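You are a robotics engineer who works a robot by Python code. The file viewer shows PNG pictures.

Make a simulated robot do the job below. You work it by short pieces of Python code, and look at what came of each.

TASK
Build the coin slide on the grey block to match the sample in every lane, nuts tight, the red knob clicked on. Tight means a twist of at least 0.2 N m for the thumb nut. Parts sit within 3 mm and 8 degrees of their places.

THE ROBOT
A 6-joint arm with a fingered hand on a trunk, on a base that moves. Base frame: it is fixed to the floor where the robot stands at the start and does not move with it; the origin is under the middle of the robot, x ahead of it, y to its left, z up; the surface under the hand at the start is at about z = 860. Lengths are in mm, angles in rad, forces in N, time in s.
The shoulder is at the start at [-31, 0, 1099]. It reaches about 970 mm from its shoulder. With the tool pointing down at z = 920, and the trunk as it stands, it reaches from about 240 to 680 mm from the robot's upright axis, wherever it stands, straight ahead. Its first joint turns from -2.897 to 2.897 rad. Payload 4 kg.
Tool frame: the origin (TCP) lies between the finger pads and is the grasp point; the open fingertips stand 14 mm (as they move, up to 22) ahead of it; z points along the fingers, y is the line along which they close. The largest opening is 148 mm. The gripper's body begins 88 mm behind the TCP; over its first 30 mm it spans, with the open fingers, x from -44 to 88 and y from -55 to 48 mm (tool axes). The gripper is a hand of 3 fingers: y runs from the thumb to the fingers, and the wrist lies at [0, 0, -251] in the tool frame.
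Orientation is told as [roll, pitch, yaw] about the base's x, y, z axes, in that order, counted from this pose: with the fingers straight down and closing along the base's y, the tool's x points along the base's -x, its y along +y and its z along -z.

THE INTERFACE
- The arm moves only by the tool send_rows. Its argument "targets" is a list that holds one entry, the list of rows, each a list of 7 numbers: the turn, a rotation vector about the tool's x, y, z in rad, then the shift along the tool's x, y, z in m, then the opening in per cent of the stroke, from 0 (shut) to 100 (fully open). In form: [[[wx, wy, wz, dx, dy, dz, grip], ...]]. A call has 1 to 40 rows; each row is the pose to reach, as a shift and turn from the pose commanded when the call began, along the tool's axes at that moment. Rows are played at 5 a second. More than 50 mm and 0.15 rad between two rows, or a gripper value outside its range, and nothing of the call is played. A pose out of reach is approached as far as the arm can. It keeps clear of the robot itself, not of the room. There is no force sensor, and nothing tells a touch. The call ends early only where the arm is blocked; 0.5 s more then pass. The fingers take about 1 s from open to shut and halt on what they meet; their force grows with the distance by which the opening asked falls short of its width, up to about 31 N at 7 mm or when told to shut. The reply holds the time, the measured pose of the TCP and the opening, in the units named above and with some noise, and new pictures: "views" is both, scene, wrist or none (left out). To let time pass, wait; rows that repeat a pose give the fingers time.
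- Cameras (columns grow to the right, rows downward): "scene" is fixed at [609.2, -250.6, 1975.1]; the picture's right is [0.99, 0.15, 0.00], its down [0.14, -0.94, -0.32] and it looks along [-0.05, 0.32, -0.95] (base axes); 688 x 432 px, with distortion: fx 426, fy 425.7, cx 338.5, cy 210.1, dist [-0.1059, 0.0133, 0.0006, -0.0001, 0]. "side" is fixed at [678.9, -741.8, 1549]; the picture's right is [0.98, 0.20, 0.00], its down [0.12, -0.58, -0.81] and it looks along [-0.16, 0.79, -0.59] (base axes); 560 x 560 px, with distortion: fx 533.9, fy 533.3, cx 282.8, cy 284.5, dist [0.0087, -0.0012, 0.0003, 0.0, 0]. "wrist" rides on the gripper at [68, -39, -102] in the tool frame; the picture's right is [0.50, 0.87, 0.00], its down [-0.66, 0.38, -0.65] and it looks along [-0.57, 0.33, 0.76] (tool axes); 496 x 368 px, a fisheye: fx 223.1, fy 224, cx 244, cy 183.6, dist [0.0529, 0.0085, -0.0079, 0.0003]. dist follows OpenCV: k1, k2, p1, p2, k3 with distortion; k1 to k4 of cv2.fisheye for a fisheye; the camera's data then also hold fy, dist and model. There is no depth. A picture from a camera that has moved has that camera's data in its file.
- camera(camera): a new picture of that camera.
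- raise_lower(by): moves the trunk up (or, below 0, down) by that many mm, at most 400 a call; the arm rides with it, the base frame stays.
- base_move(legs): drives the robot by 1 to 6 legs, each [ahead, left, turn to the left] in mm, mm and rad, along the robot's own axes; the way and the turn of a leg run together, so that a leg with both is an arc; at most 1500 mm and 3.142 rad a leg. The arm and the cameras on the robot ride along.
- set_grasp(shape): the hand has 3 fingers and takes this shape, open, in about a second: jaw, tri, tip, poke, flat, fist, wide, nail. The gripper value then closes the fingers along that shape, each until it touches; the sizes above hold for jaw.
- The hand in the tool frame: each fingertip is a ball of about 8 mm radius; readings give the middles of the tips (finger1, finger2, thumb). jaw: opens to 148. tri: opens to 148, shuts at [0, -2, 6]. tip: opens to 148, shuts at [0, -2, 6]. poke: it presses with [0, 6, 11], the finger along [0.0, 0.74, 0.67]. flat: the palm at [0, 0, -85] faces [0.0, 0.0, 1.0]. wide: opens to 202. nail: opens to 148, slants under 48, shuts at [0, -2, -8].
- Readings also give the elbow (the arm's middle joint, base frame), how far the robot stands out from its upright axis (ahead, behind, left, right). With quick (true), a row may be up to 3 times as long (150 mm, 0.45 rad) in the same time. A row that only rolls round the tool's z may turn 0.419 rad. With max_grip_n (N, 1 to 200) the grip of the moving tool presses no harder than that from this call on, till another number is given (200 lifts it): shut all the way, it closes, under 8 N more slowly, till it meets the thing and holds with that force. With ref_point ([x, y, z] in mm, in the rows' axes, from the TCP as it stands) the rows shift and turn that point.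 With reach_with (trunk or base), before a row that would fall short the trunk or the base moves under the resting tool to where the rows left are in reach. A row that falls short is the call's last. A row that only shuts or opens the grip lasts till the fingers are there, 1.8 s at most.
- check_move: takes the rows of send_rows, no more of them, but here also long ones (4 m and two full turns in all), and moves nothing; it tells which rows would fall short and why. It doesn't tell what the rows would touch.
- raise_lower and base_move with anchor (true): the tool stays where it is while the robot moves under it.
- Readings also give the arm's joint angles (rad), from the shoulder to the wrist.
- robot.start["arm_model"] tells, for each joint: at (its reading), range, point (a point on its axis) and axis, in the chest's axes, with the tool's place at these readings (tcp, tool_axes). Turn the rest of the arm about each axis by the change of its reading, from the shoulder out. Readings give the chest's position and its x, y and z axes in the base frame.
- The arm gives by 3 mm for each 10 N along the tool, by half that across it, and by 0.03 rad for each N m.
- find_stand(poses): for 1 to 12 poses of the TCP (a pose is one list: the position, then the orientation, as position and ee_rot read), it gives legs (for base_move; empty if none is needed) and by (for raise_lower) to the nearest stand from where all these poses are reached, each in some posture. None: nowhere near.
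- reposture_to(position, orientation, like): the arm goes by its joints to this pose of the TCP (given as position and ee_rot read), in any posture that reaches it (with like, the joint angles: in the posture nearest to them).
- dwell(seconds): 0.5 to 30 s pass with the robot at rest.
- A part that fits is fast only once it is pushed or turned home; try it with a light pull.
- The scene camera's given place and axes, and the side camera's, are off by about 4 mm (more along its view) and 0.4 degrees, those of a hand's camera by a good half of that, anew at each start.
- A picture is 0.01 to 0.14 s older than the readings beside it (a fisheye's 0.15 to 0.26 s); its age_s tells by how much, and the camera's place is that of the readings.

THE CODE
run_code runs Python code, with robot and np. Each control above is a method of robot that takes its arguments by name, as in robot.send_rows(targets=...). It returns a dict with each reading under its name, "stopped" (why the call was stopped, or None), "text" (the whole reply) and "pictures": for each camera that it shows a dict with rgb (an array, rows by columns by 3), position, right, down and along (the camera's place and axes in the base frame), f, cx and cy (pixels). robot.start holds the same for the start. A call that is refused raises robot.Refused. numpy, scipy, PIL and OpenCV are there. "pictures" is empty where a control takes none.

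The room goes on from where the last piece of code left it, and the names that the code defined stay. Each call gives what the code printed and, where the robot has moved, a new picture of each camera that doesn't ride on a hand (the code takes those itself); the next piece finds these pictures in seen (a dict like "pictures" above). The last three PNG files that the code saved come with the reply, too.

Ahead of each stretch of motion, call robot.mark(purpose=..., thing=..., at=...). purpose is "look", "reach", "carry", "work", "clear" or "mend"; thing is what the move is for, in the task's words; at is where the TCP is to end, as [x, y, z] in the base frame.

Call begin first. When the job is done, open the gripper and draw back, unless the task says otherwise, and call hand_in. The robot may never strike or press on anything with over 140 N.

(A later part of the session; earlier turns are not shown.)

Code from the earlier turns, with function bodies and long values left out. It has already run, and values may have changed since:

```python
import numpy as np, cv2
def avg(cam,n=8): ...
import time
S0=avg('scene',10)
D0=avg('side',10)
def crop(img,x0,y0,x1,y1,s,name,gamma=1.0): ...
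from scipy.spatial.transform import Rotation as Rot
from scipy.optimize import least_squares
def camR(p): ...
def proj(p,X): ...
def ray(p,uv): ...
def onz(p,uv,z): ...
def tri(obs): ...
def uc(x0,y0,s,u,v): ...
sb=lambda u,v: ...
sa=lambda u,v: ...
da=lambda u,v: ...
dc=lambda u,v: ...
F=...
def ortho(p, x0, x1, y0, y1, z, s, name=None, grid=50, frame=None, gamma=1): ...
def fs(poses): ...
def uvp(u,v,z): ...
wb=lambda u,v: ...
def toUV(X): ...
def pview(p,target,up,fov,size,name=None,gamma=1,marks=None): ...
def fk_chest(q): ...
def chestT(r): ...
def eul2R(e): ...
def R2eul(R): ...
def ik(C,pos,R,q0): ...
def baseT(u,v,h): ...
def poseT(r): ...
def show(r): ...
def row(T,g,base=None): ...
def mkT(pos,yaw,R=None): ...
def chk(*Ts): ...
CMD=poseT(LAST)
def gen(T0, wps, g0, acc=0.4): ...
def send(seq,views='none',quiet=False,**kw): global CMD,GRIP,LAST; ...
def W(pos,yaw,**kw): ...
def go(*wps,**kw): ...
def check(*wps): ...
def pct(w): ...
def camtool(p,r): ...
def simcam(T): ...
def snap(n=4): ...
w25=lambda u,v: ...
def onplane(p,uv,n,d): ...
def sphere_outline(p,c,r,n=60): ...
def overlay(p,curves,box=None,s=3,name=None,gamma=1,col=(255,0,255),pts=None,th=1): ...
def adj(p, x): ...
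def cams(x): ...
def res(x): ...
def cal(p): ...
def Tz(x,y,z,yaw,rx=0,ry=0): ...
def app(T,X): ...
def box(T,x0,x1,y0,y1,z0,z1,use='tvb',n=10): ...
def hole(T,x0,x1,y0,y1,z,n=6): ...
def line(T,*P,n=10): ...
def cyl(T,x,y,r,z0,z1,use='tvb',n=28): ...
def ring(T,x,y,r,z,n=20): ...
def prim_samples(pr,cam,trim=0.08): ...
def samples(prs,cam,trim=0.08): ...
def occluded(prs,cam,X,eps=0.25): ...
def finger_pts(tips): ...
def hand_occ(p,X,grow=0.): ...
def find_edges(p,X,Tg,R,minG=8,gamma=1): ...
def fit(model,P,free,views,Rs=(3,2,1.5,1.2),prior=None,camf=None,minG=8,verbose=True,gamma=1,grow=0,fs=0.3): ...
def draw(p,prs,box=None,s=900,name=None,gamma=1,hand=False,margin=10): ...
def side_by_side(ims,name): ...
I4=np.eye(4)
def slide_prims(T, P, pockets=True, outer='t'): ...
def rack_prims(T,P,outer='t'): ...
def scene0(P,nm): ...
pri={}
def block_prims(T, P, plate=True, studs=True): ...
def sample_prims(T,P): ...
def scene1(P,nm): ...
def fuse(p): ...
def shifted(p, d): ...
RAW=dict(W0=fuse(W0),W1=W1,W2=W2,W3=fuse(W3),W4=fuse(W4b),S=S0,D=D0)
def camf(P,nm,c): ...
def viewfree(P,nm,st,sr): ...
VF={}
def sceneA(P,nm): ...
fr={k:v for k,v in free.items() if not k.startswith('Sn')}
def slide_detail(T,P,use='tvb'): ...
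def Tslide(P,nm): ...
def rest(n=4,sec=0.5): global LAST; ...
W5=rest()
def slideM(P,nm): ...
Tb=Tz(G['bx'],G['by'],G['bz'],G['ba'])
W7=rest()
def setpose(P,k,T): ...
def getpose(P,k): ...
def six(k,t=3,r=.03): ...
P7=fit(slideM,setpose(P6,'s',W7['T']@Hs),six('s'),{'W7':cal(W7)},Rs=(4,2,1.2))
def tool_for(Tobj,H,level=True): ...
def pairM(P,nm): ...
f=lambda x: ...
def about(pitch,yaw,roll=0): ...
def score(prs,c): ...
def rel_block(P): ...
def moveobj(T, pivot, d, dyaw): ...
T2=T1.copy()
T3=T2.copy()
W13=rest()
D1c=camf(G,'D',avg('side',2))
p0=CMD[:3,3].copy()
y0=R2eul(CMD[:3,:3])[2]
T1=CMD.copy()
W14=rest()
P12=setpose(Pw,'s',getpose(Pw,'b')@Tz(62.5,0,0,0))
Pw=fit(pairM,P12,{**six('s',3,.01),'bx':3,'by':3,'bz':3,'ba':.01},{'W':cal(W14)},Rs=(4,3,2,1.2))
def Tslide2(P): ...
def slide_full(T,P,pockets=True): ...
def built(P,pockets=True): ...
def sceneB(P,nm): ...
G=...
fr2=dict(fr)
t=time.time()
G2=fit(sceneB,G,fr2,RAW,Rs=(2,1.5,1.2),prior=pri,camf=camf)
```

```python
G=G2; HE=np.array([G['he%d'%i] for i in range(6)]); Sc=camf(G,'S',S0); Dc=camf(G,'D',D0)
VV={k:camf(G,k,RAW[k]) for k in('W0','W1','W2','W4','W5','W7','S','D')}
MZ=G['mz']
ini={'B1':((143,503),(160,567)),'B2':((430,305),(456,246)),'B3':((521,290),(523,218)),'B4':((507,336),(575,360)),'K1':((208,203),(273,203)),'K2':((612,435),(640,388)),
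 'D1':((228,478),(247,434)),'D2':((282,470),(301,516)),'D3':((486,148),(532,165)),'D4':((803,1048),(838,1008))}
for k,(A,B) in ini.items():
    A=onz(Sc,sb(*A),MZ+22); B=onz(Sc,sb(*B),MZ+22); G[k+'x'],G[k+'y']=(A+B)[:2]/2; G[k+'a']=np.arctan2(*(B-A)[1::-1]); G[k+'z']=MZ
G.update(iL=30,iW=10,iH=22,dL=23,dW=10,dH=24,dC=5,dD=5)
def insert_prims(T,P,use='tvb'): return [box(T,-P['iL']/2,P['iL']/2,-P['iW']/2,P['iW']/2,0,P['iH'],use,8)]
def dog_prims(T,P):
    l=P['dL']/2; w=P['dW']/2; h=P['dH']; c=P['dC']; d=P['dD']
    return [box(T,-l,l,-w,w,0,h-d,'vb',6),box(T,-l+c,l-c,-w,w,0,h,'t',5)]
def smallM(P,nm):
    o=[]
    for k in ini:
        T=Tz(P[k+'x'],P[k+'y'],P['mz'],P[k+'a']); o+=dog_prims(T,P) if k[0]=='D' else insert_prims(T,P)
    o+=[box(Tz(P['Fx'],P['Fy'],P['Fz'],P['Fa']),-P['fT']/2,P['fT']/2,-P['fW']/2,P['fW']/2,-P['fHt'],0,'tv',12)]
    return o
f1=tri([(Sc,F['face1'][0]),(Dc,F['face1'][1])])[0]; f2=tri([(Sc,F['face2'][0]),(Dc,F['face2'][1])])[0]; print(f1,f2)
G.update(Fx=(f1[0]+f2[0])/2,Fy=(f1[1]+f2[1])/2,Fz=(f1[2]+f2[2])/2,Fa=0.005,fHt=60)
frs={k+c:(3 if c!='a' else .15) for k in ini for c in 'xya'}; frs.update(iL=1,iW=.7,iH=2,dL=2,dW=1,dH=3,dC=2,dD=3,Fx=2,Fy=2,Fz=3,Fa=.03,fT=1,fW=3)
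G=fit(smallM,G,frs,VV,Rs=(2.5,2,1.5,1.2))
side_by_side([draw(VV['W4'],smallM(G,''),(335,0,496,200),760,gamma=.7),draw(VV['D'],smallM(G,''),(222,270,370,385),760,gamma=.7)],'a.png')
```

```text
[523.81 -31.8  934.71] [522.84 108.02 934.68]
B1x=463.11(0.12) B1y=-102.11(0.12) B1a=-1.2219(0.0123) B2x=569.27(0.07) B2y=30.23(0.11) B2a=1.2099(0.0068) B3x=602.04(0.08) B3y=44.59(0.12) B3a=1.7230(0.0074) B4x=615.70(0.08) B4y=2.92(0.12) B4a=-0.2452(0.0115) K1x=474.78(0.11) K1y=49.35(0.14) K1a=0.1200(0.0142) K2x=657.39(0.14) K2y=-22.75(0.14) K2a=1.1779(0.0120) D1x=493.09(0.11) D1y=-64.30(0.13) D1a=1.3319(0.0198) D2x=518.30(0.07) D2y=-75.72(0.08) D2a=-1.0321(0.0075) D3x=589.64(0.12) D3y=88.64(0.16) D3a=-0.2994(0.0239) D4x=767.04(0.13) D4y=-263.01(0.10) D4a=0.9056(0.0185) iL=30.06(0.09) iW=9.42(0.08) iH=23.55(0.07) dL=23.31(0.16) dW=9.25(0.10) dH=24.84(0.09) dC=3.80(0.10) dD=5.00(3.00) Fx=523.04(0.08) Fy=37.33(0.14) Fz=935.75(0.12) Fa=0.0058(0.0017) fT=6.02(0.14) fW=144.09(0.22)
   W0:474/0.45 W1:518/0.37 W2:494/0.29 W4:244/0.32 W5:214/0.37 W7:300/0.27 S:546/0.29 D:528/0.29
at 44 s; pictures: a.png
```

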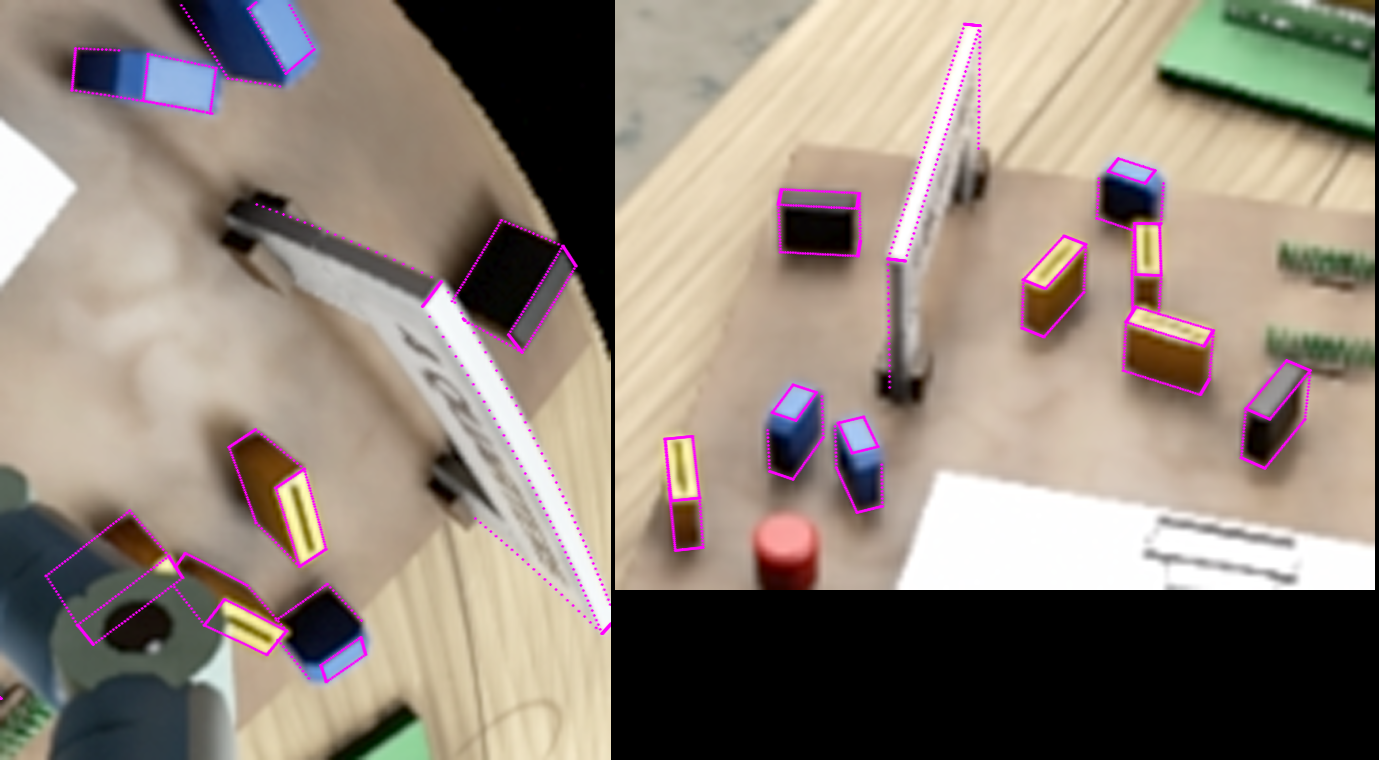

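```python
def tips_at(r,z=6): return [[.866*r,.5*r,z],[-.866*r,.5*r,z],[0,-r,z]]
def box_dist(pr,X):
    P=app(np.linalg.inv(pr['T']),X)
    if pr['k']=='box':
        x0,x1,y0,y1,z0,z1=pr['d']; d=np.maximum(np.array([x0,y0,z0])-P,P-np.array([x1,y1,z1]))
    else:
        x,y,r,z0,z1=pr['d']; d=np.stack([np.hypot(P[:,0]-x,P[:,1]-y)-r,np.maximum(z0-P[:,2],P[:,2]-z1)],1)
    return np.linalg.norm(np.maximum(d,0),axis=1)+np.minimum(d.max(1),0)
def clearance(T,rs,obst):
    best=(1e9,None)
    for r in rs:
        Fp=finger_pts(tips_at(r)); Fp[:,3]-=0.5; Fp=np.r_[Fp,[[0,0,-130,50],[75,-43,-115,25]]]; X=app(T,Fp[:,:3])
        for k,prs in obst.items():
            for pr in prs:
                if pr['k'] in('box','cyl'):
                    d=box_dist(pr,X)-Fp[:,3]; i=d.argmin()
                    if d[i]<best[0]: best=(round(float(d[i]),1),k,['F1','F2','T','palm'][min(i//27,3)],int(i%27),r)
    return best
for k,uv in dict(C1=(682,226),C2=(668,333)).items():
    X=onz(Sc,sb(*uv),MZ+12); G[k+'x'],G[k+'y'],G[k+'a']=X[0],X[1],0.03
for k,nm in dict(R='knob',O1='sp1',O2='sp2').items():
    X=tri([(Sc,F[nm][0]),(Dc,F[nm][1])])[0]; G[k+'x'],G[k+'y'],G[k+'z']=X; print(k,X)
def matobst(P):
    o={}
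    for k in ini:
        T=Tz(P[k+'x'],P[k+'y'],P['mz'],P[k+'a']); o[k]=dog_prims(T,P) if k[0]=='D' else insert_prims(T,P)
    o['F']=[box(Tz(P['Fx'],P['Fy'],P['Fz'],P['Fa']),-3,3,-72,72,-70,0)]
    for k in('C1','C2'): o[k]=[box(Tz(P[k+'x'],P[k+'y'],P['mz'],P[k+'a']),-23,23,-6,6,0,18)]
    o['R']=[cyl(I4,P['Rx'],P['Ry'],11,MZ,P['Rz'])]; o['O2']=[cyl(I4,P['O2x'],P['O2y'],8,MZ,P['O2z'])]
    o['rack']=rack_prims(getpose(P,'r'),P)[:1]
    return {k:v for k,v in o.items() if k not in DONE}
DONE=set()
E2=np.array([-.866,.5,0])   # direction of the free finger in the tool frame
def pinch_pose(c,alpha,L,hz,flip=0):
    rc=(L/2+8)/.866; psi=alpha-np.radians(120)+flip*np.pi; R=eul2R([0,0,psi])
    return mkT(np.array([c[0],c[1],hz+6])+R@(E2*rc/2),psi),psi,rc
for k in ini:
    ob=matobst(G); ob.pop(k); L=G['dL'] if k[0]=='D' else G['iL']
    for flip in(-2,-1,0,1):
        T,psi,rc=pinch_pose([G[k+'x'],G[k+'y']],G[k+'a'],L,MZ+18,flip)
        if -5.2<psi<0.6: print(k,round(np.degrees(psi)),clearance(T,[round(rc+5),round(rc)],ob))
```

```text
R [ 504.38 -122.35  885.06]
O1 [ 775.8  -204.11  879.75]
O2 [700.54  98.29 880.57]
B1 -190 (7.9, 'R', 'F1', 2, 32)
B1 -10 (-1.5, 'D2', 'F2', 4, 32)
B2 -231 (-13.0, 'F', 'F2', 7, 27)
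B2 -51 (-4.7, 'B4', 'F2', 2, 32)
B3 -201 (-7.1, 'F', 'F2', 17, 32)
B3 -21 (-6.2, 'B4', 'T', 2, 32)
B4 -134 (4.4, 'K2', 'F1', 4, 32)
K1 -293 (-14.5, 'F', 'T', 16, 27)
K1 -113 (-14.6, 'F', 'F1', 17, 32)
K2 -233 (-6.7, 'B4', 'F2', 2, 32)
K2 -53 (-0.1, 'C2', 'F1', 1, 32)
D1 -224 (-13.2, 'F', 'T', 17, 28)
D1 -44 (-5.4, 'D2', 'F2', 0, 23)
D2 -179 (-1.7, 'D1', 'T', 0, 28)
D2 1 (-7.1, 'D1', 'F1', 1, 28)
D3 -137 (-5.4, 'B2', 'F2', 3, 28)
D4 -248 (166.1, 'rack', 'F2', 17, 28)
D4 -68 (159.9, 'rack', 'F1', 17, 28)
at 44 s; pictures: none, as the robot has not moved
```

```python
def yawof(T): return R2eul(T[:3,:3])[2]
def side_pose(c,alpha,L,Wd,hz):
    # finger2 at the end that lies in direction alpha, thumb and finger1 on the sides
    rc=(Wd/2+8)/.866; psi=alpha-np.radians(30); R=eul2R([0,0,psi])
    return mkT(np.array([c[0],c[1],hz+6])+R@(E2*(L/2-(rc-8))),psi),psi,rc
Tg,psi,rc=side_pose([G['K1x'],G['K1y']],G['K1a']-np.pi,30,9.5,MZ+18); ob=matobst(G); ob.pop('K1')
print(Tg[:3,3],np.degrees(psi),rc,clearance(Tg,[22,15],ob))
pg=Tg[:3,3]
wp=[W([700,320,995],-1.35,b=80),W([pg[0]+15,pg[1]+60,985],psi+0.5,b=40,g=pct(28)),W(pg+[0,0,70],psi+.05,b=15),W(pg+[0,0,32],psi,v=18)]
check(*wp)
robot.mark(purpose='reach',thing='black blank',at=pg.tolist())
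go(*wp)
W15=rest()
def one(k):
    def m(P,nm):
        T=getpose(P,k); return dog_prims(T,P) if k[0]=='D' else insert_prims(T,P)
    return m
draw(cal(W15),smallM(G,''),(60,0,440,300),1000,'a.png',hand=True,gamma=.7);
```

```text
[466.56  48.36 889.42] -203.1233851795406 14.722863741339491 (8.6, 'F', 'F1', 17, 22)
27 rows: every row is in reach
t 49.9 pos [467.5, 47.7, 921.7] rot [0.001, -0.003, 2.736] dev [ 0.94 -0.66  0.28] [ 0.  3. -2.] w 28.2 tips [[19.1, 11.2, 6.2], [-17.8, 10.0, 5.8], [0.3, -22.0, 6.7]]
["joints allow a turn about the tool's z of: [2.094, -3.84]"]
rest pos [467.49  48.47 921.78] rot [   1.15   -2.21 2735.88] dev [0.93 0.12 0.35] [-0.2  2.5 -2.1] w 28.2 [[19.1, 11.2, 6.2], [-17.8, 10.0, 5.8], [0.3, -22.0, 6.7]]
at 50 s; pictures: scene, side, a.png
```

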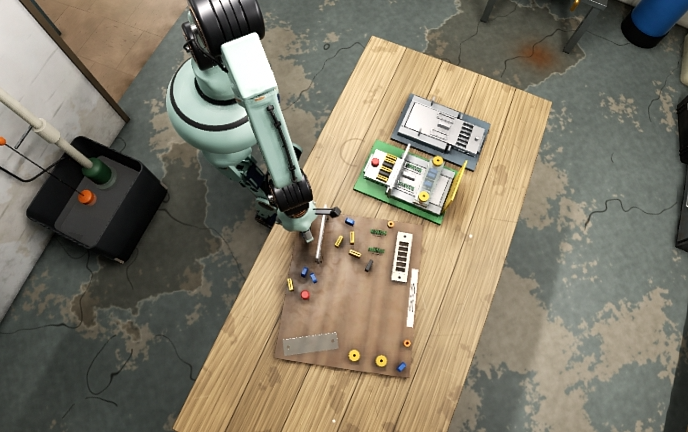

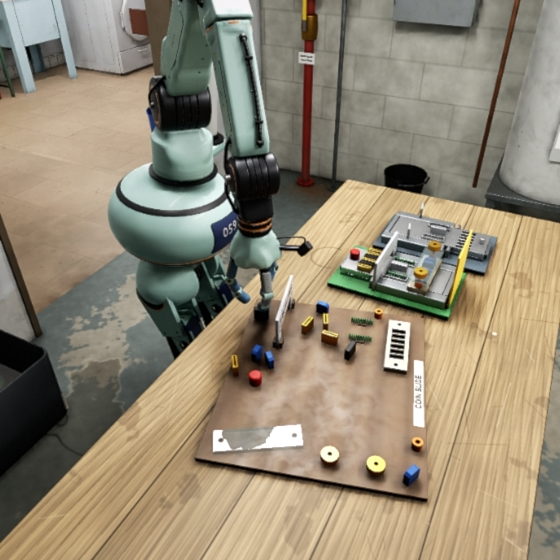

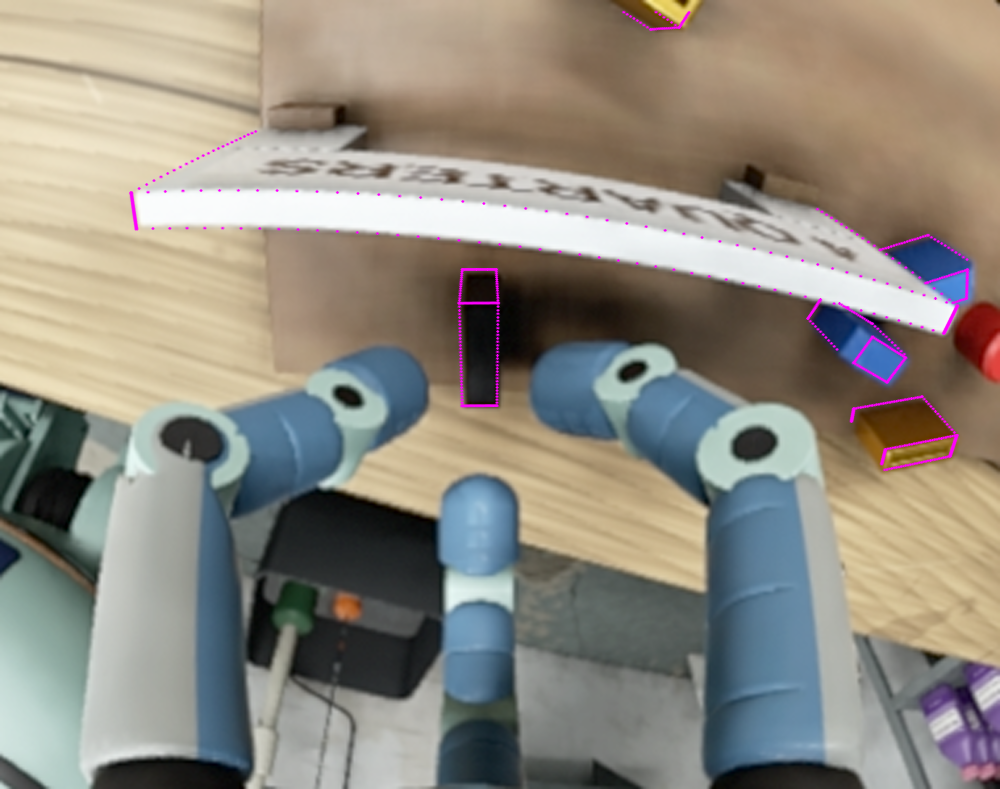

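```python
for k in ini: G[k+'z']=MZ
Pk=fit(one('K1'),G,{'K1x':2,'K1y':2,'K1a':.05},{'W':cal(W15)},Rs=(2.5,1.5,1.2),minG=4,gamma=.6)
RAW['W15']=W15; VF['W15']=viewfree(G,'W15',.4,1)
_=fit(smallM,G,{k:2 for k in VF['W15']},{'W15':W15},Rs=(2,1.5,1.2),prior=pri,camf=camf)
Tg,psi,rc=side_pose([Pk['K1x'],Pk['K1y']],Pk['K1a']-np.pi,30,9.5,MZ+18)
def comp(T,p,rot=True):
    # command that lands on T, given the offset seen at the last rest
    Q=T.copy(); Q[:2,3]-=(p['T'][:3,3]-p['cmd'][:3,3])[:2]
    if rot: Q[:3,:3]=(p['cmd'][:3,:3]@p['T'][:3,:3].T)@T[:3,:3]
    return Q
T1=comp(Tg,W15); T0_=T1.copy(); T0_[2,3]+=16
go(dict(T=T0_,v=10,b=4),dict(T=T1,v=7))
send([(T1,0)],max_grip_n=5)
W16=rest()
Pk2=fit(one('K1'),Pk,{'K1x':2,'K1y':2,'K1a':.05},{'W':cal(W16)},Rs=(2.5,1.5,1.2),minG=4,gamma=.6)
draw(cal(W16),one('K1')(Pk2,''),(150,80,340,260),800,'a.png',hand=False,gamma=.6);
```

```text
K1x=474.54(0.14) K1y=48.33(0.11) K1a=0.1067(0.0095)
   W:44/0.29
W15_0=0.14(0.06) W15_1=0.55(0.08) W15_2=-0.07(0.12) W15_3=2.50(1.29) W15_4=-3.37(1.16) W15_5=0.23(0.81)
   W15:184/0.44
t 51.9 pos [465.7, 48.2, 888.8] rot [0.003, -0.001, 2.728] dev [ 0.31  0.86 -0.62] [-3.  5.  1.] w 28.2 tips [[19.1, 11.2, 6.2], [-17.8, 10.0, 5.8], [0.3, -22.0, 6.7]]
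["joints allow a turn about the tool's z of: [2.094, -3.84]"]
t 53.2 pos [465.6, 48.3, 888.8] rot [0.003, -0.001, 2.728] dev [ 0.21  0.96 -0.62] [-3.  5.  1.] w 8.4 tips [[11.6, 7.3, 5.8], [-10.0, 6.0, 5.2], [0.0, -12.7, 5.5]]
["joints allow a turn about the tool's z of: [2.094, -3.84]"]
rest pos [465.91  48.1  888.56] rot [   1.79   -1.16 2727.99] dev [ 0.53  0.76 -0.86] [-1.4  4.3  1.2] w 8.3 [[11.6, 7.3, 5.8], [-9.4, 6.1, 5.8], [0.0, -12.7, 5.5]]
K1x=474.35(0.33) K1y=48.19(0.68) K1a=0.1147(0.0442)
   W:10/0.18
at 54 s; pictures: scene, side, a.png
```

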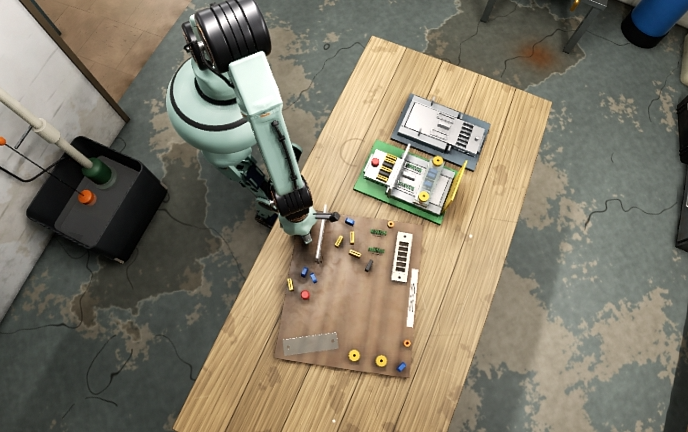

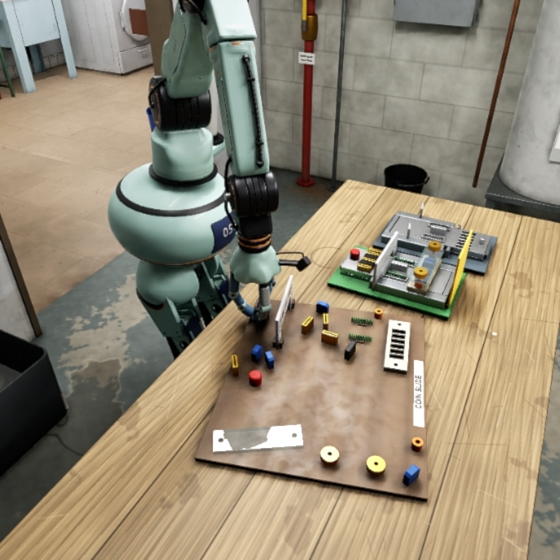

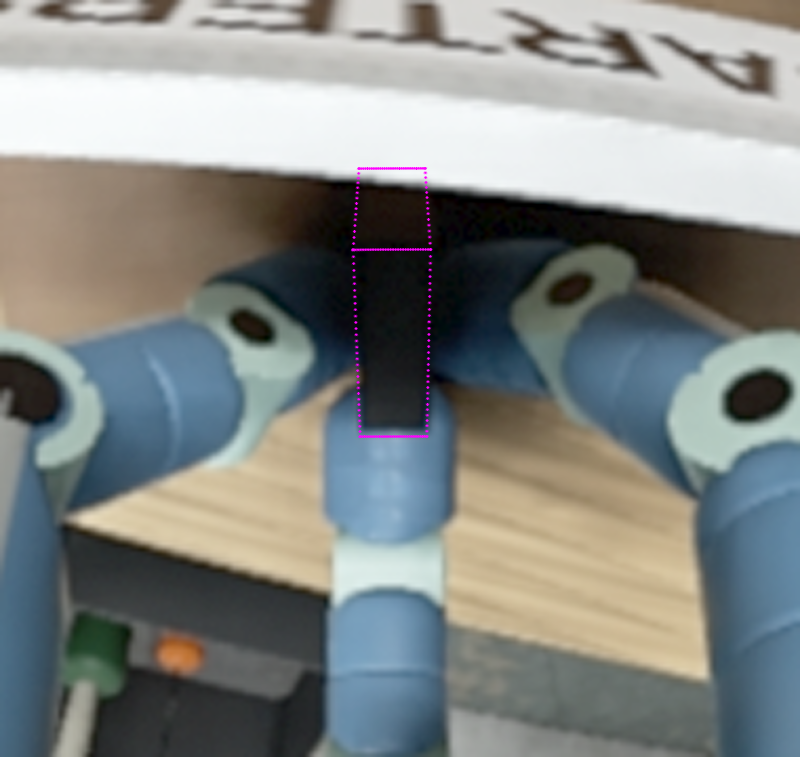

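```python
G['iW']=9.5
H=np.linalg.inv(W16['T'])@getpose(Pk2,'K1')
def pocket(P,i): return Tslide2(P)@Tz(P['px'],(i-2.5)*14,0,0)
def tool_near(Tobj,H,psi0):
    best=None
    for f in(0,np.pi):
        T=tool_for(Tobj@Tz(0,0,0,f),H); d=(yawof(T)-psi0+np.pi)%(2*np.pi)-np.pi
        if best is None or abs(d)<abs(best[1]): best=(T,d)
    return best[0],psi0+best[1]
Th,psi=tool_near(pocket(G,4)@Tz(0,0,7,0),H,np.radians(-225)); ph=Th[:3,3]; print(ph,psi)
p0=CMD[:3,3].copy(); y0=yawof(CMD)-2*np.pi
wp=[W(p0+[0,0,14],y0,v=7,b=5),W([p0[0],p0[1],985],y0,v=25,b=25),W([680,340,995],(y0+psi)/2,b=90),W(ph+[-10,0,60],psi,b=30),W(ph,psi,v=16)]
check(*wp)
robot.mark(purpose='carry',thing='black blank',at=(ph-[0,0,13]).tolist())
go(*wp)
W17=rest()
DONE.add('K1')
def heldM(k,extra=lambda P:[]):
    return lambda P,nm: one(k)(P,nm)+built(P)+extra(P)
Pq=setpose(G,'K1',W17['T']@H)
side_by_side([draw(cal(W17),heldM('K1')(Pq,''),(100,40,400,290),800,hand=True,gamma=.8),draw(cal(W17),one('K1')(Pq,''),(195,110,295,220),660,gamma=.5)],'a.png')
```

```text
[882.71 417.6  919.84] -3.9407640079711745
24 rows: every row is in reach
t 58.9 pos [883.0, 418.7, 916.4] rot [-0.003, -0.002, 2.341] dev [ 0.29  1.1  -3.44] [ 4. -1. -1.] w 10.1 tips [[10.8, 5.9, 5.8], [-9.5, 4.4, 4.7], [-0.7, -12.5, 5.7]]
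["joints allow a turn about the tool's z of: [0.524, -5.411]"]
rest pos [883.41 419.09 916.98] rot [  -2.84   -0.31 2341.57] dev [ 0.7   1.49 -2.86] [ 2.2 -1.8 -0.9] w 10.1 [[10.8, 5.9, 5.8], [-9.5, 4.4, 4.7], [-0.7, -12.5, 5.7]]
at 59 s; pictures: scene, side, a.png
```

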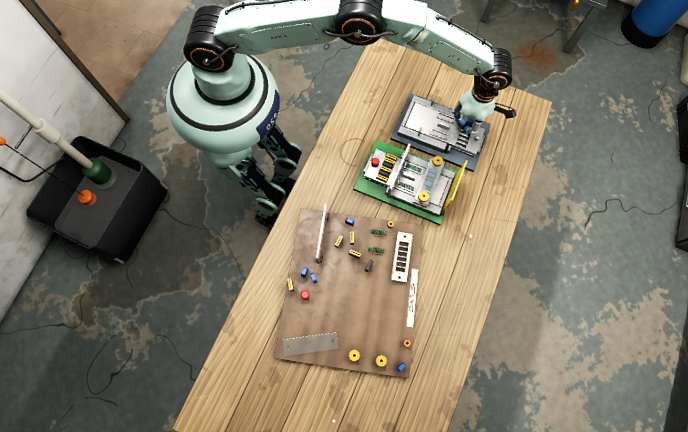

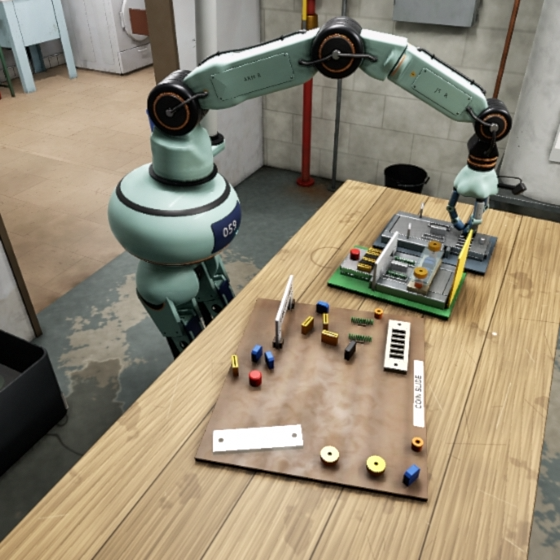

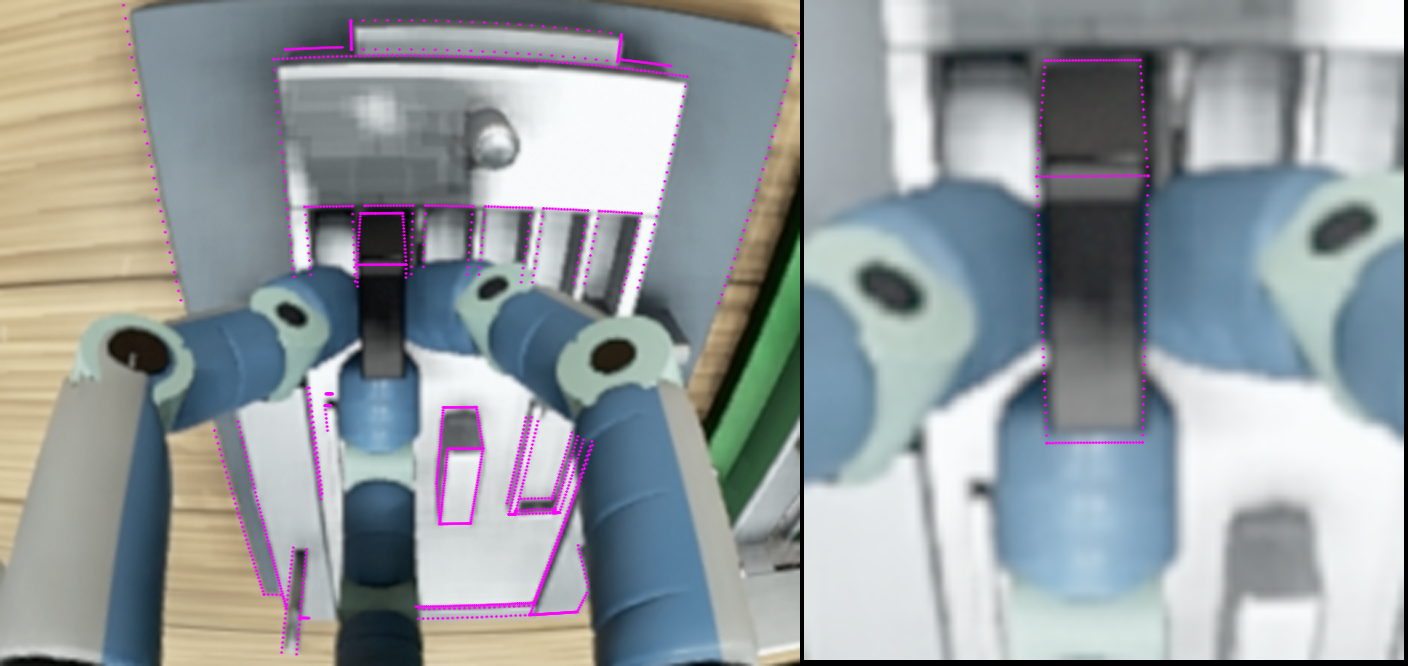

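```python
RAW['W17']=W17; VF['W17']=viewfree(G,'W17',.4,1)
G.update(sF=109.5,sB=-110.)
def slide_prims(T,P,pockets=True,outer='t'):
    w=P['sW']/2
    o=[box(T,P['sB'],P['sF'],-w,w,-P['sH'],0,outer,24),box(T,P['fx']-18,P['fx']+18,-5,5,0,P['fH'],'',6),cyl(T,P['kx'],0,P.get('pgr',4),0,P.get('pgH',12),'')]
    if pockets: o+=[hole(T,P['px']-P['pL']/2,P['px']+P['pL']/2,(i-2.5)*P['pp']-P['pW']/2,(i-2.5)*P['pp']+P['pW']/2,0,4) for i in range(6)]
    return o
occK=[dict(q,use='') for q in one('K1')(Pq,'')]
def sceneC(P,nm):
    if nm in('W4','W5'): return slide_full(getpose(P,'s'),P)
    return built(P)+(occK if nm=='W17' else [])
f3={k:1 for k in 'sF sB sW px pL pW fx fH tx sx sy sz bx by bz s2x s2y bxf blw bzl blt'.split()}; f3.update(sa=.005,ba=.005,s2a=.003)
f3.update({k:fr2[k] for k in ['he%d'%i for i in range(6)]}); f3['sB']=.1
for k in('W4','W5','W13','W14','W17'): f3.update(VF[k])
pri3=dict(pri); pri3.update({'he%d'%i:G['he%d'%i] for i in range(6)}); f3.update(he3=.7,he4=.7,he5=.7,he1=1.1,he2=1.2)
G3=fit(sceneC,G,f3,{k:RAW[k] for k in('W4','W5','W13','W14','W17')},Rs=(3,2,1.5,1.2),prior=pri3,camf=camf)
```

```text
sF=109.65(0.19) sB=-110.0164(0.0973) sW=89.46(0.09) px=60.88(0.16) pL=30.92(0.13) pW=11.33(0.09) fx=-5.22(0.14) fH=17.06(0.16) tx=-8.21(0.13) sx=654.08(0.38) sy=-123.03(0.36) sz=876.94(0.64) bx=765.43(0.25) by=426.44(0.25) bz=889.53(0.63) s2x=62.71(0.13) s2y=0.69(0.05) bxf=173.01(0.19) blw=29.26(0.13) bzl=-5.85(0.37) blt=6.24(0.18) sa=-0.0408(0.0012) ba=-0.2724(0.0010) s2a=0.0014(0.0007) he0=0.8356(0.2228) he1=-2.45(0.45) he2=-0.73(0.50) he3=-0.79(0.55) he4=3.44(0.62) he5=1.68(0.65) W4_0=-0.02(0.31) W4_1=-0.17(0.31) W4_2=0.65(0.32) W4_3=-0.06(0.96) W4_4=-0.04(0.89) W4_5=-0.26(0.85) W5_0=0.0649(0.3018) W5_1=0.0356(0.3013) W5_2=-0.4237(0.3092) W5_3=-0.12(0.95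) W5_4=-0.24(0.81) W5_5=0.27(0.84) W13_0=-0.0536(0.2812) W13_1=-0.1383(0.2712) W13_2=-0.2108(0.2389) W13_3=0.60(0.85) W13_4=-0.67(0.75) W13_5=-0.51(0.74) W14_0=0.0536(0.2804) W14_1=0.2001(0.2725) W14_2=-0.3376(0.2441) W14_3=-0.04(0.89) W14_4=0.01(0.83) W14_5=0.04(0.73) W17_0=0.0953(0.3792) W17_1=-0.0223(0.3533) W17_2=0.5516(0.2476) W17_3=-0.14(0.91) W17_4=0.04(0.81) W17_5=0.49(0.73)
   W4:384/0.27 W5:238/0.28 W13:348/0.32 W14:587/0.29 W17:346/0.36
at 59 s; pictures: none, as the robot has not moved
```

```python
G=G3; HE=np.array([G['he%d'%i] for i in range(6)])
PLACED={}
def placed_prims(P):
    o=[]
    for k,(kind,i) in PLACED.items():
        if kind=='ins': o+=insert_prims(pocket(P,i)@Tz(0,0,-P['sH'],0),P,'')
    return o
def localize(p,model,occ=[],Rs=(2.5,1.5,1.2),st=1.,sr=1.5):
    # shift the view so that the known model fits; returns the view (nominal mount) in the model's frame
    P=dict(G); f={}
    for i in range(6): P['W_%d'%i]=0.; f['W_%d'%i]=st if i<3 else sr
    P=fit(lambda P,nm:fixed,P,f,{'W':p},Rs=Rs,camf=camf,verbose=False) if (fixed:=model+[dict(q,use='') for q in occ]) else None
    d=np.array([P['W_%d'%i] for i in range(6)]); print('view shift',d); return shifted(p,d)
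def fit_held(p,prims,T,sd=(2,2,.6,.03,.03,.05),Rs=(3,2,1.5,1.2),gamma=1,occ=[],grow=-2.5,minG=5):
    P={'h%d'%i:0. for i in range(6)}
    Tf=lambda P:T@Tz(P['h0'],P['h1'],P['h2'],P['h5'],P['h3'],P['h4'])
    P=fit(lambda P,nm:prims(Tf(P))+[dict(q,use='') for q in occ if q['k'] in('box','cyl')],P,{'h%d'%i:sd[i] for i in range(6)},{'W':cal(p)},Rs=Rs,gamma=gamma,grow=grow,minG=minG)
    return Tf(P)
def report(Tt,To):
    D=np.linalg.inv(Tt)@To
    if D[0,0]<0: D=D@Tz(0,0,0,np.pi)
    e=Rot.from_matrix(D[:3,:3]).as_euler('xyz'); print('part in target frame',D[:3,3],'roll,pitch,yaw mrad',(e*1000).round(0)); return D[:3,3],e
p=localize(W17,built(G),insert_prims(p0T:=W17['T']@H,G))
To=p['T']@H@Tz(1.5,0,0,0)
To=fit_held(p,lambda T:insert_prims(T,G),To,gamma=.5,grow=-6)
d,e=report(pocket(G,4),To)
draw(cal(p),insert_prims(To,G)+[built(G)[2+4]],(195,110,295,220),800,'a.png',gamma=.5);
```

```text
view shift [ 0.12 -0.01  0.65 -0.41 -0.16  0.63]
h0=0.73(0.28) h1=0.25(0.33) h2=0.21(0.52) h3=0.0068(0.0142) h4=-0.0233(0.0077) h5=-0.0146(0.0113)
   W:41/0.38
part in target frame [2.86 2.36 5.04] roll,pitch,yaw mrad [ 10. -27. -15.]
at 59 s; pictures: a.png
```

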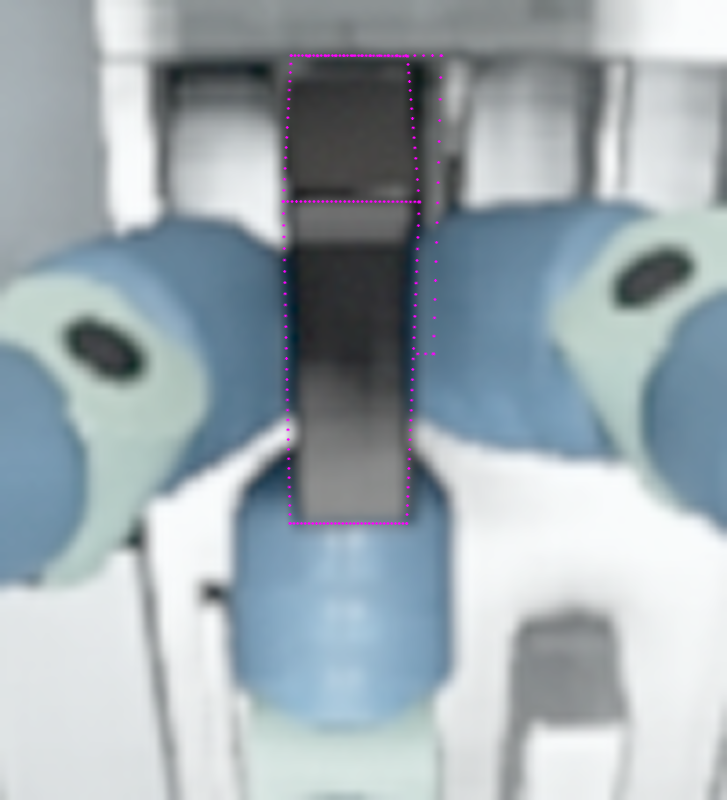

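```python
q=avg('wrist',10)
im=np.mean(q['ims'],0)
a1=np.clip(im[112:155,225:265]*3.2,0,255).astype(np.uint8)
i1=cv2.resize(a1,None,fx=16,fy=16,interpolation=cv2.INTER_CUBIC)
print(im[114:146,241:246].mean((1,2)).round(0))
print(proj(cal(p),app(To,[[15,0,0],[15,0,23.5],[-15,0,23.5]])),proj(cal(p),app(pocket(G,4),[[15.5,2,0],[15.5,2,-11]])))
a2=np.clip(W15['rgb'][95:160,222:262].astype(float)*3.2,0,255).astype(np.uint8)
side_by_side([i1,cv2.resize(a2,None,fx=10,fy=10,interpolation=cv2.INTER_CUBIC)],'a.png')
```

```text
[68. 69. 54. 30. 12. 13. 15. 12. 12. 13. 14. 15. 16. 17. 18. 19. 19. 19. 20. 20. 20. 18. 14. 23. 44. 49. 45. 42. 36. 17.  9.  9.]
[[242.55 117.19]
 [242.82 137.21]
 [242.43 181.37]] [[242.83 117.1 ]
 [242.88 110.39]]
at 59 s; pictures: a.png
```

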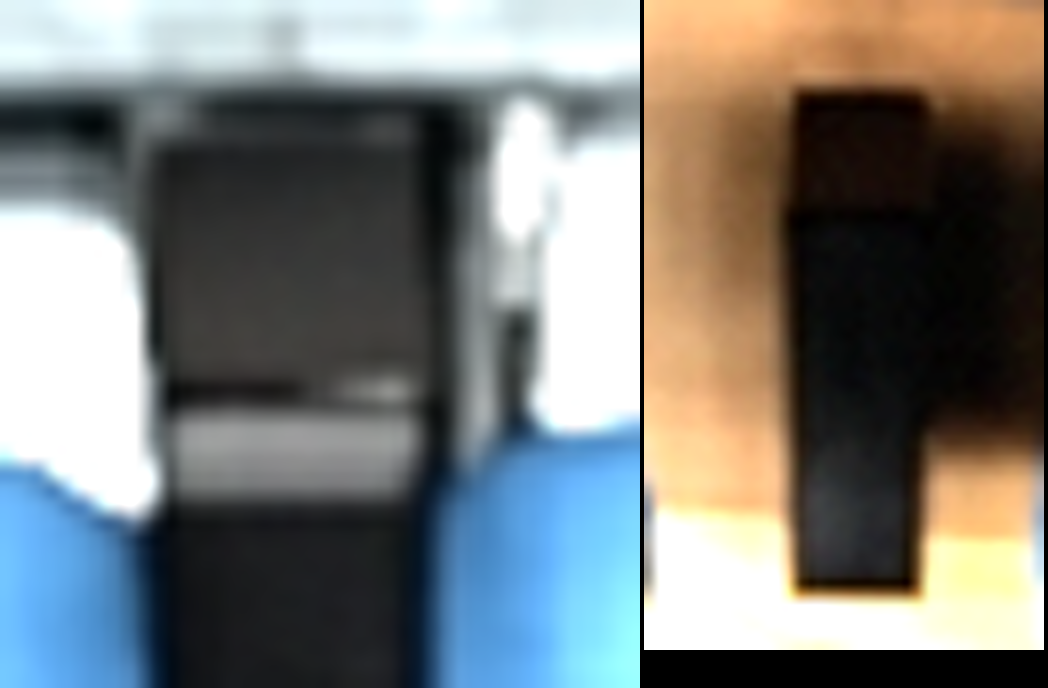

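```python
cp=cal(p)
for zs in (0.5,2,20):
    f=lambda x:np.r_[(proj(cp,app(To@Tz(x[0],0,x[1],0,0,x[2]),[[15,0,0],[15,0,23.5],[-15,0,23.5]]))[:,1]-[120.6,136.4,181.5])/.3,x[1]/zs]
    s=least_squares(f,[0,0,0]); print(s.x,s.fun.round(1)); Tq=To@Tz(s.x[0],0,s.x[1],0,0,s.x[2]); report(pocket(G,4),Tq)
    print('  tips in part',app(np.linalg.inv(Tq)@p['T'],W17['r']['fingertips']).round(1).tolist())
D1c=camf(G,'D',avg('side',3)); S1c=camf(G,'S',avg('scene',3))
side_by_side([overlay(D1c,[],(455,205,500,250),14,gamma=.7),draw(D1c,insert_prims(Tq,G),(455,205,500,250),14,gamma=.7)],'a.png')
```

```text
[-3.12 -1.3   0.09] [-2.  -0.7  3.2 -2.6]
part in target frame [-0.22  2.42  3.66] roll,pitch,yaw mrad [ 10.  65. -14.]
  tips in part [[-2.3, -9.9, 18.5], [-19.3, 1.4, 18.3], [-3.3, 11.8, 18.3]]
[-4.64 -3.69  0.09] [-0.4 -0.1  0.6 -1.8]
part in target frame [-1.67  2.46  1.23] roll,pitch,yaw mrad [ 10.  66. -14.]
  tips in part [[-1.0, -9.9, 21.0], [-18.0, 1.4, 20.8], [-2.0, 11.8, 20.8]]
[-4.98 -4.24  0.09] [-0.  -0.   0.  -0.2]
part in target frame [-2.01  2.47  0.67] roll,pitch,yaw mrad [ 10.  66. -14.]
  tips in part [[-0.7, -9.9, 21.5], [-17.7, 1.4, 21.4], [-1.7, 11.8, 21.4]]
at 59 s; pictures: a.png
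```

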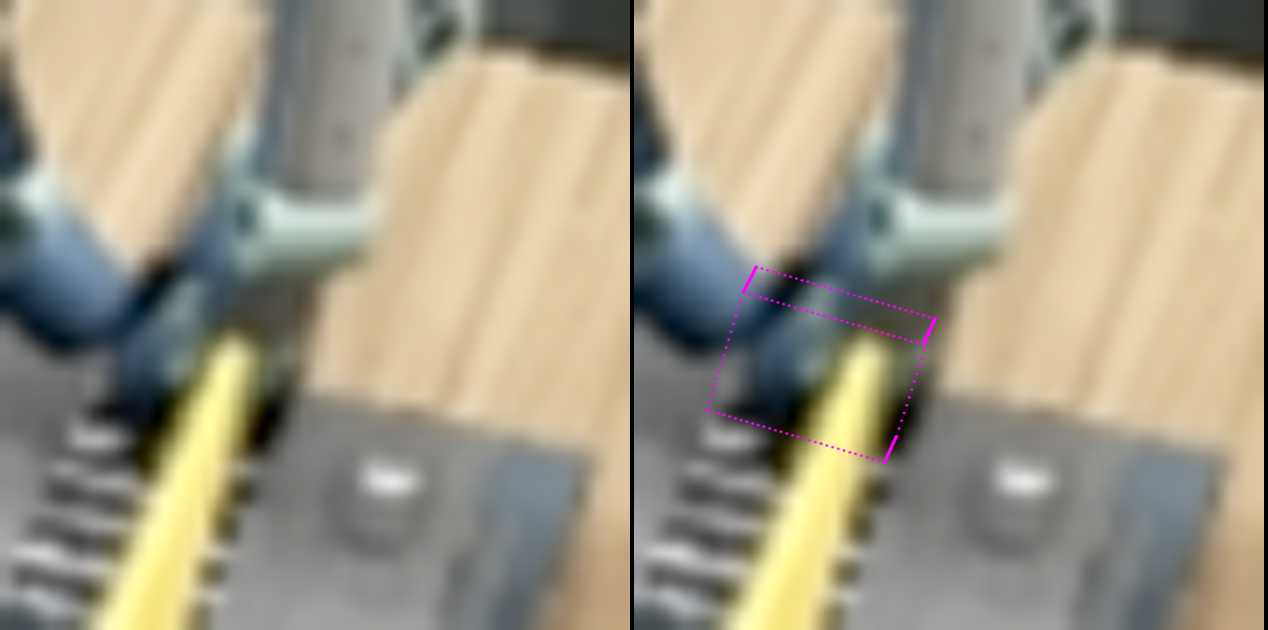

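```python
c7=camf(G,'W7',RAW['W7']); c5=camf(G,'W5',RAW['W5'])
side_by_side([overlay(c7,[],(345,125,440,190),8,gamma=.55),overlay(W15,[],(365,135,440,190),9,gamma=.55)],'a.png')
```

```text
at 59 s; pictures: a.png
```

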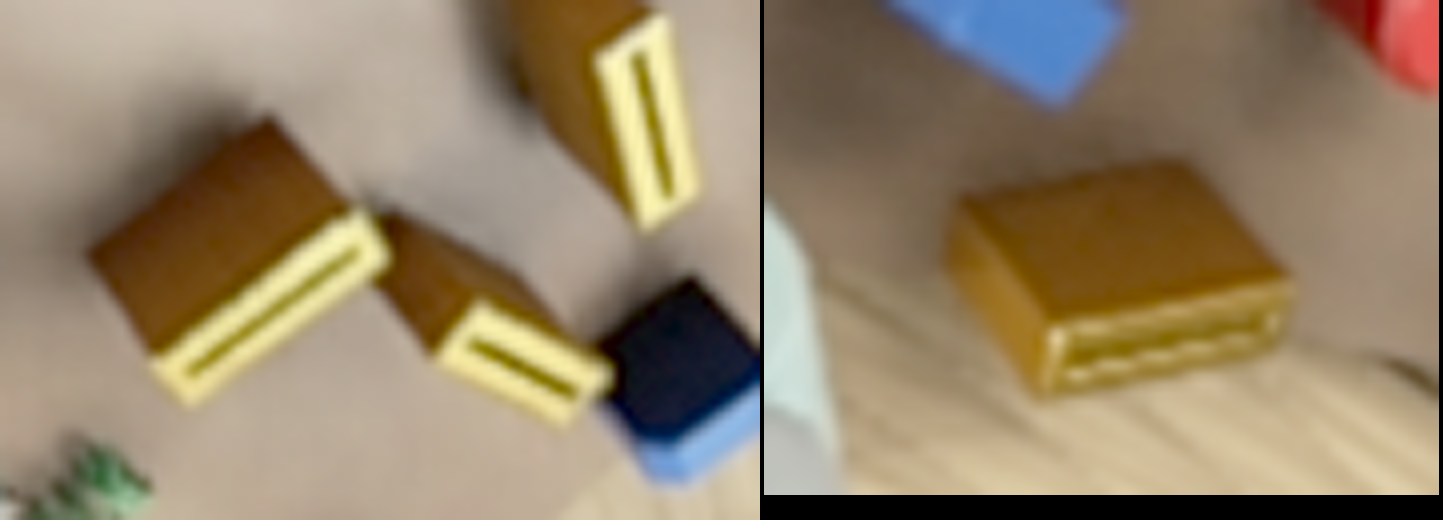

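```python
H=np.linalg.inv(p['T'])@pocket(G,4)@Tz(2.3,2.35,5.0,-0.012)
def nudge(Tt,To,dz,full=False):
    # command that takes the part from To onto the axis of Tt, and dz up
    D=np.linalg.inv(Tt)@To
    if D[0,0]<0: Tt=Tt@Tz(0,0,0,np.pi); D=np.linalg.inv(Tt)@To
    yaw=Rot.from_matrix(D[:3,:3]).as_euler('xyz')[2]
    d=Tt[:3,:3]@np.array([-D[0,3],-D[1,3],dz])
    if not full: return moveobj(CMD,To[:3,3],d,-yaw)
    R=Tt[:3,:3]@To[:3,:3].T; Q=CMD.copy(); Q[:3,:3]=R@CMD[:3,:3]; Q[:3,3]=To[:3,3]+R@(CMD[:3,3]-To[:3,3])+d; return Q
T1=nudge(pocket(G,4),p['T']@H,-2.5)
go(dict(T=T1,v=2))
W18=rest()
p=localize(W18,built(G),insert_prims(W18['T']@H,G))
d,e=report(pocket(G,4),p['T']@H)
side_by_side([overlay(W18,[],(205,100,285,200),7,gamma=.5),draw(cal(p),insert_prims(p['T']@H,G)+[built(G)[2+4]],(205,100,285,200),7,gamma=.5)],'a.png')
```

```text
t 60.3 pos [878.1, 417.0, 916.3] rot [-0.005, 0.0, 2.354] dev [-1.74  1.17 -1.04] [ 4. -4. -0.] w 10.1 tips [[10.8, 5.9, 5.8], [-9.5, 4.4, 4.7], [-0.7, -12.5, 5.7]]
["joints allow a turn about the tool's z of: [0.524, -5.236]"]
rest pos [878.48 416.87 916.2 ] rot [  -3.65    0.09 2351.5 ] dev [-1.36  1.04 -1.14] [ 2.5 -2.7 -2.9] w 10.1 [[10.8, 5.9, 5.8], [-9.5, 4.4, 4.7], [-0.7, -12.5, 5.7]]
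view shift [ 0.17 -0.25 -0.03  0.45 -0.86  0.66]
part in target frame [-1.7  -1.2   3.55] roll,pitch,yaw mrad [ 2. -1. -2.]
at 61 s; pictures: scene, side, a.png
```

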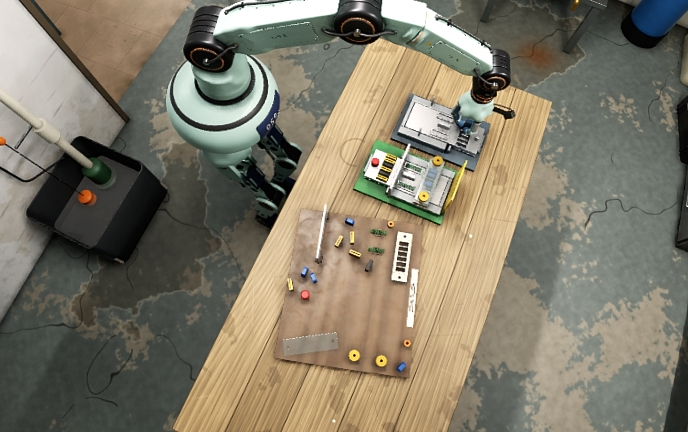

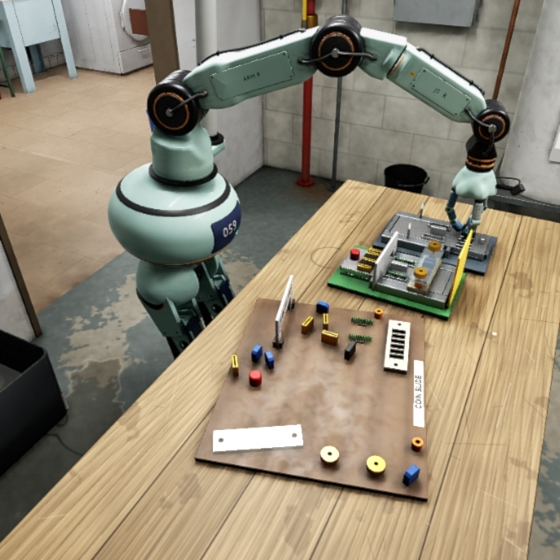

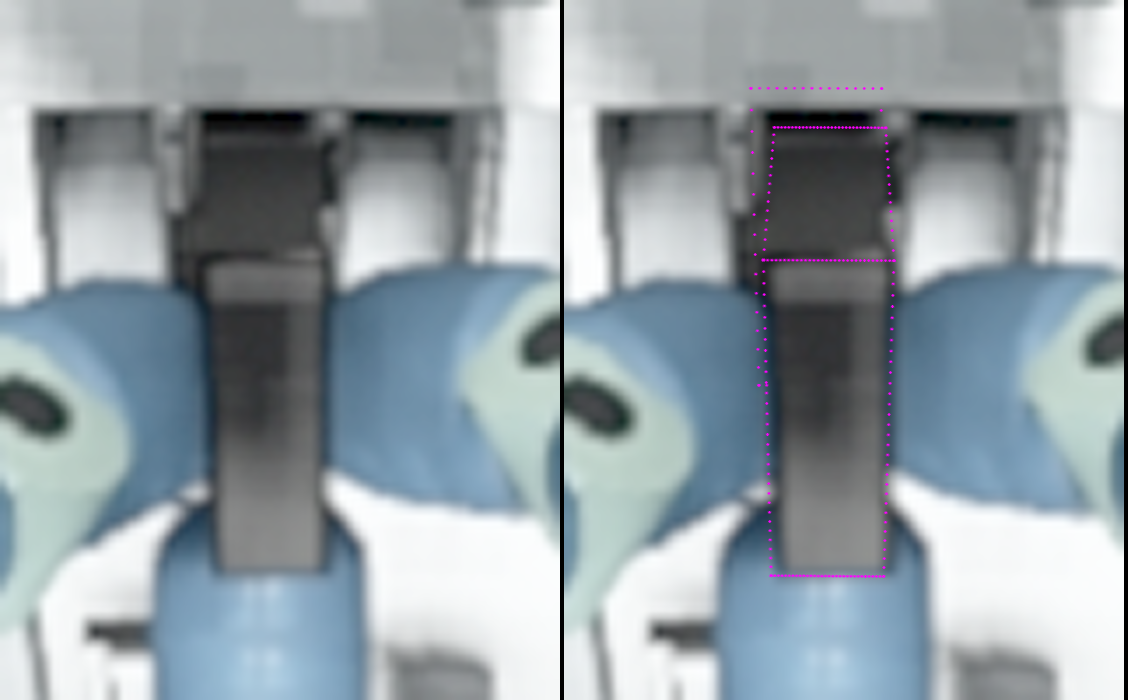

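```python
def locate2(p,occ=[],Rs=(4,3,2,1.2),st=1.,extra=lambda P:[]):
    P=dict(G); f=dict(s2x=2,s2y=.7,s2a=.005)
    for i in range(6): P['W_%d'%i]=0.; f['W_%d'%i]=st if i<3 else 1.5
    oc=[dict(q,use='') for q in occ]
    P=fit(lambda P,nm:built(P)+placed_prims(P)+extra(P)+oc,P,f,{'W':p},Rs=Rs,camf=camf,verbose=False)
    d=np.array([P['W_%d'%i] for i in range(6)]); print('view shift',d,'slide',round(P['s2x'],2),round(P['s2y'],2),round(P['s2a'],4))
    return shifted(p,d),{k:P[k] for k in('s2x','s2y','s2a')}
p17,u17=locate2(W17,insert_prims(W17['T']@H,G)); p18,u18=locate2(W18,insert_prims(W18['T']@H,G))
side_by_side([draw(cal(p17),built({**G,**u17}),(130,30,390,290),750,hand=True),draw(cal(p18),built({**G,**u18}),(130,30,390,290),750,hand=True)],'a.png')
```

```text
view shift [ 0.13 -0.    0.62 -0.34 -0.17  0.56] slide 62.73 0.72 0.0012
view shift [ 1.79 -0.71 -0.05  0.21  0.42  0.5 ] slide 62.75 0.62 0.0015
at 61 s; pictures: a.png
```

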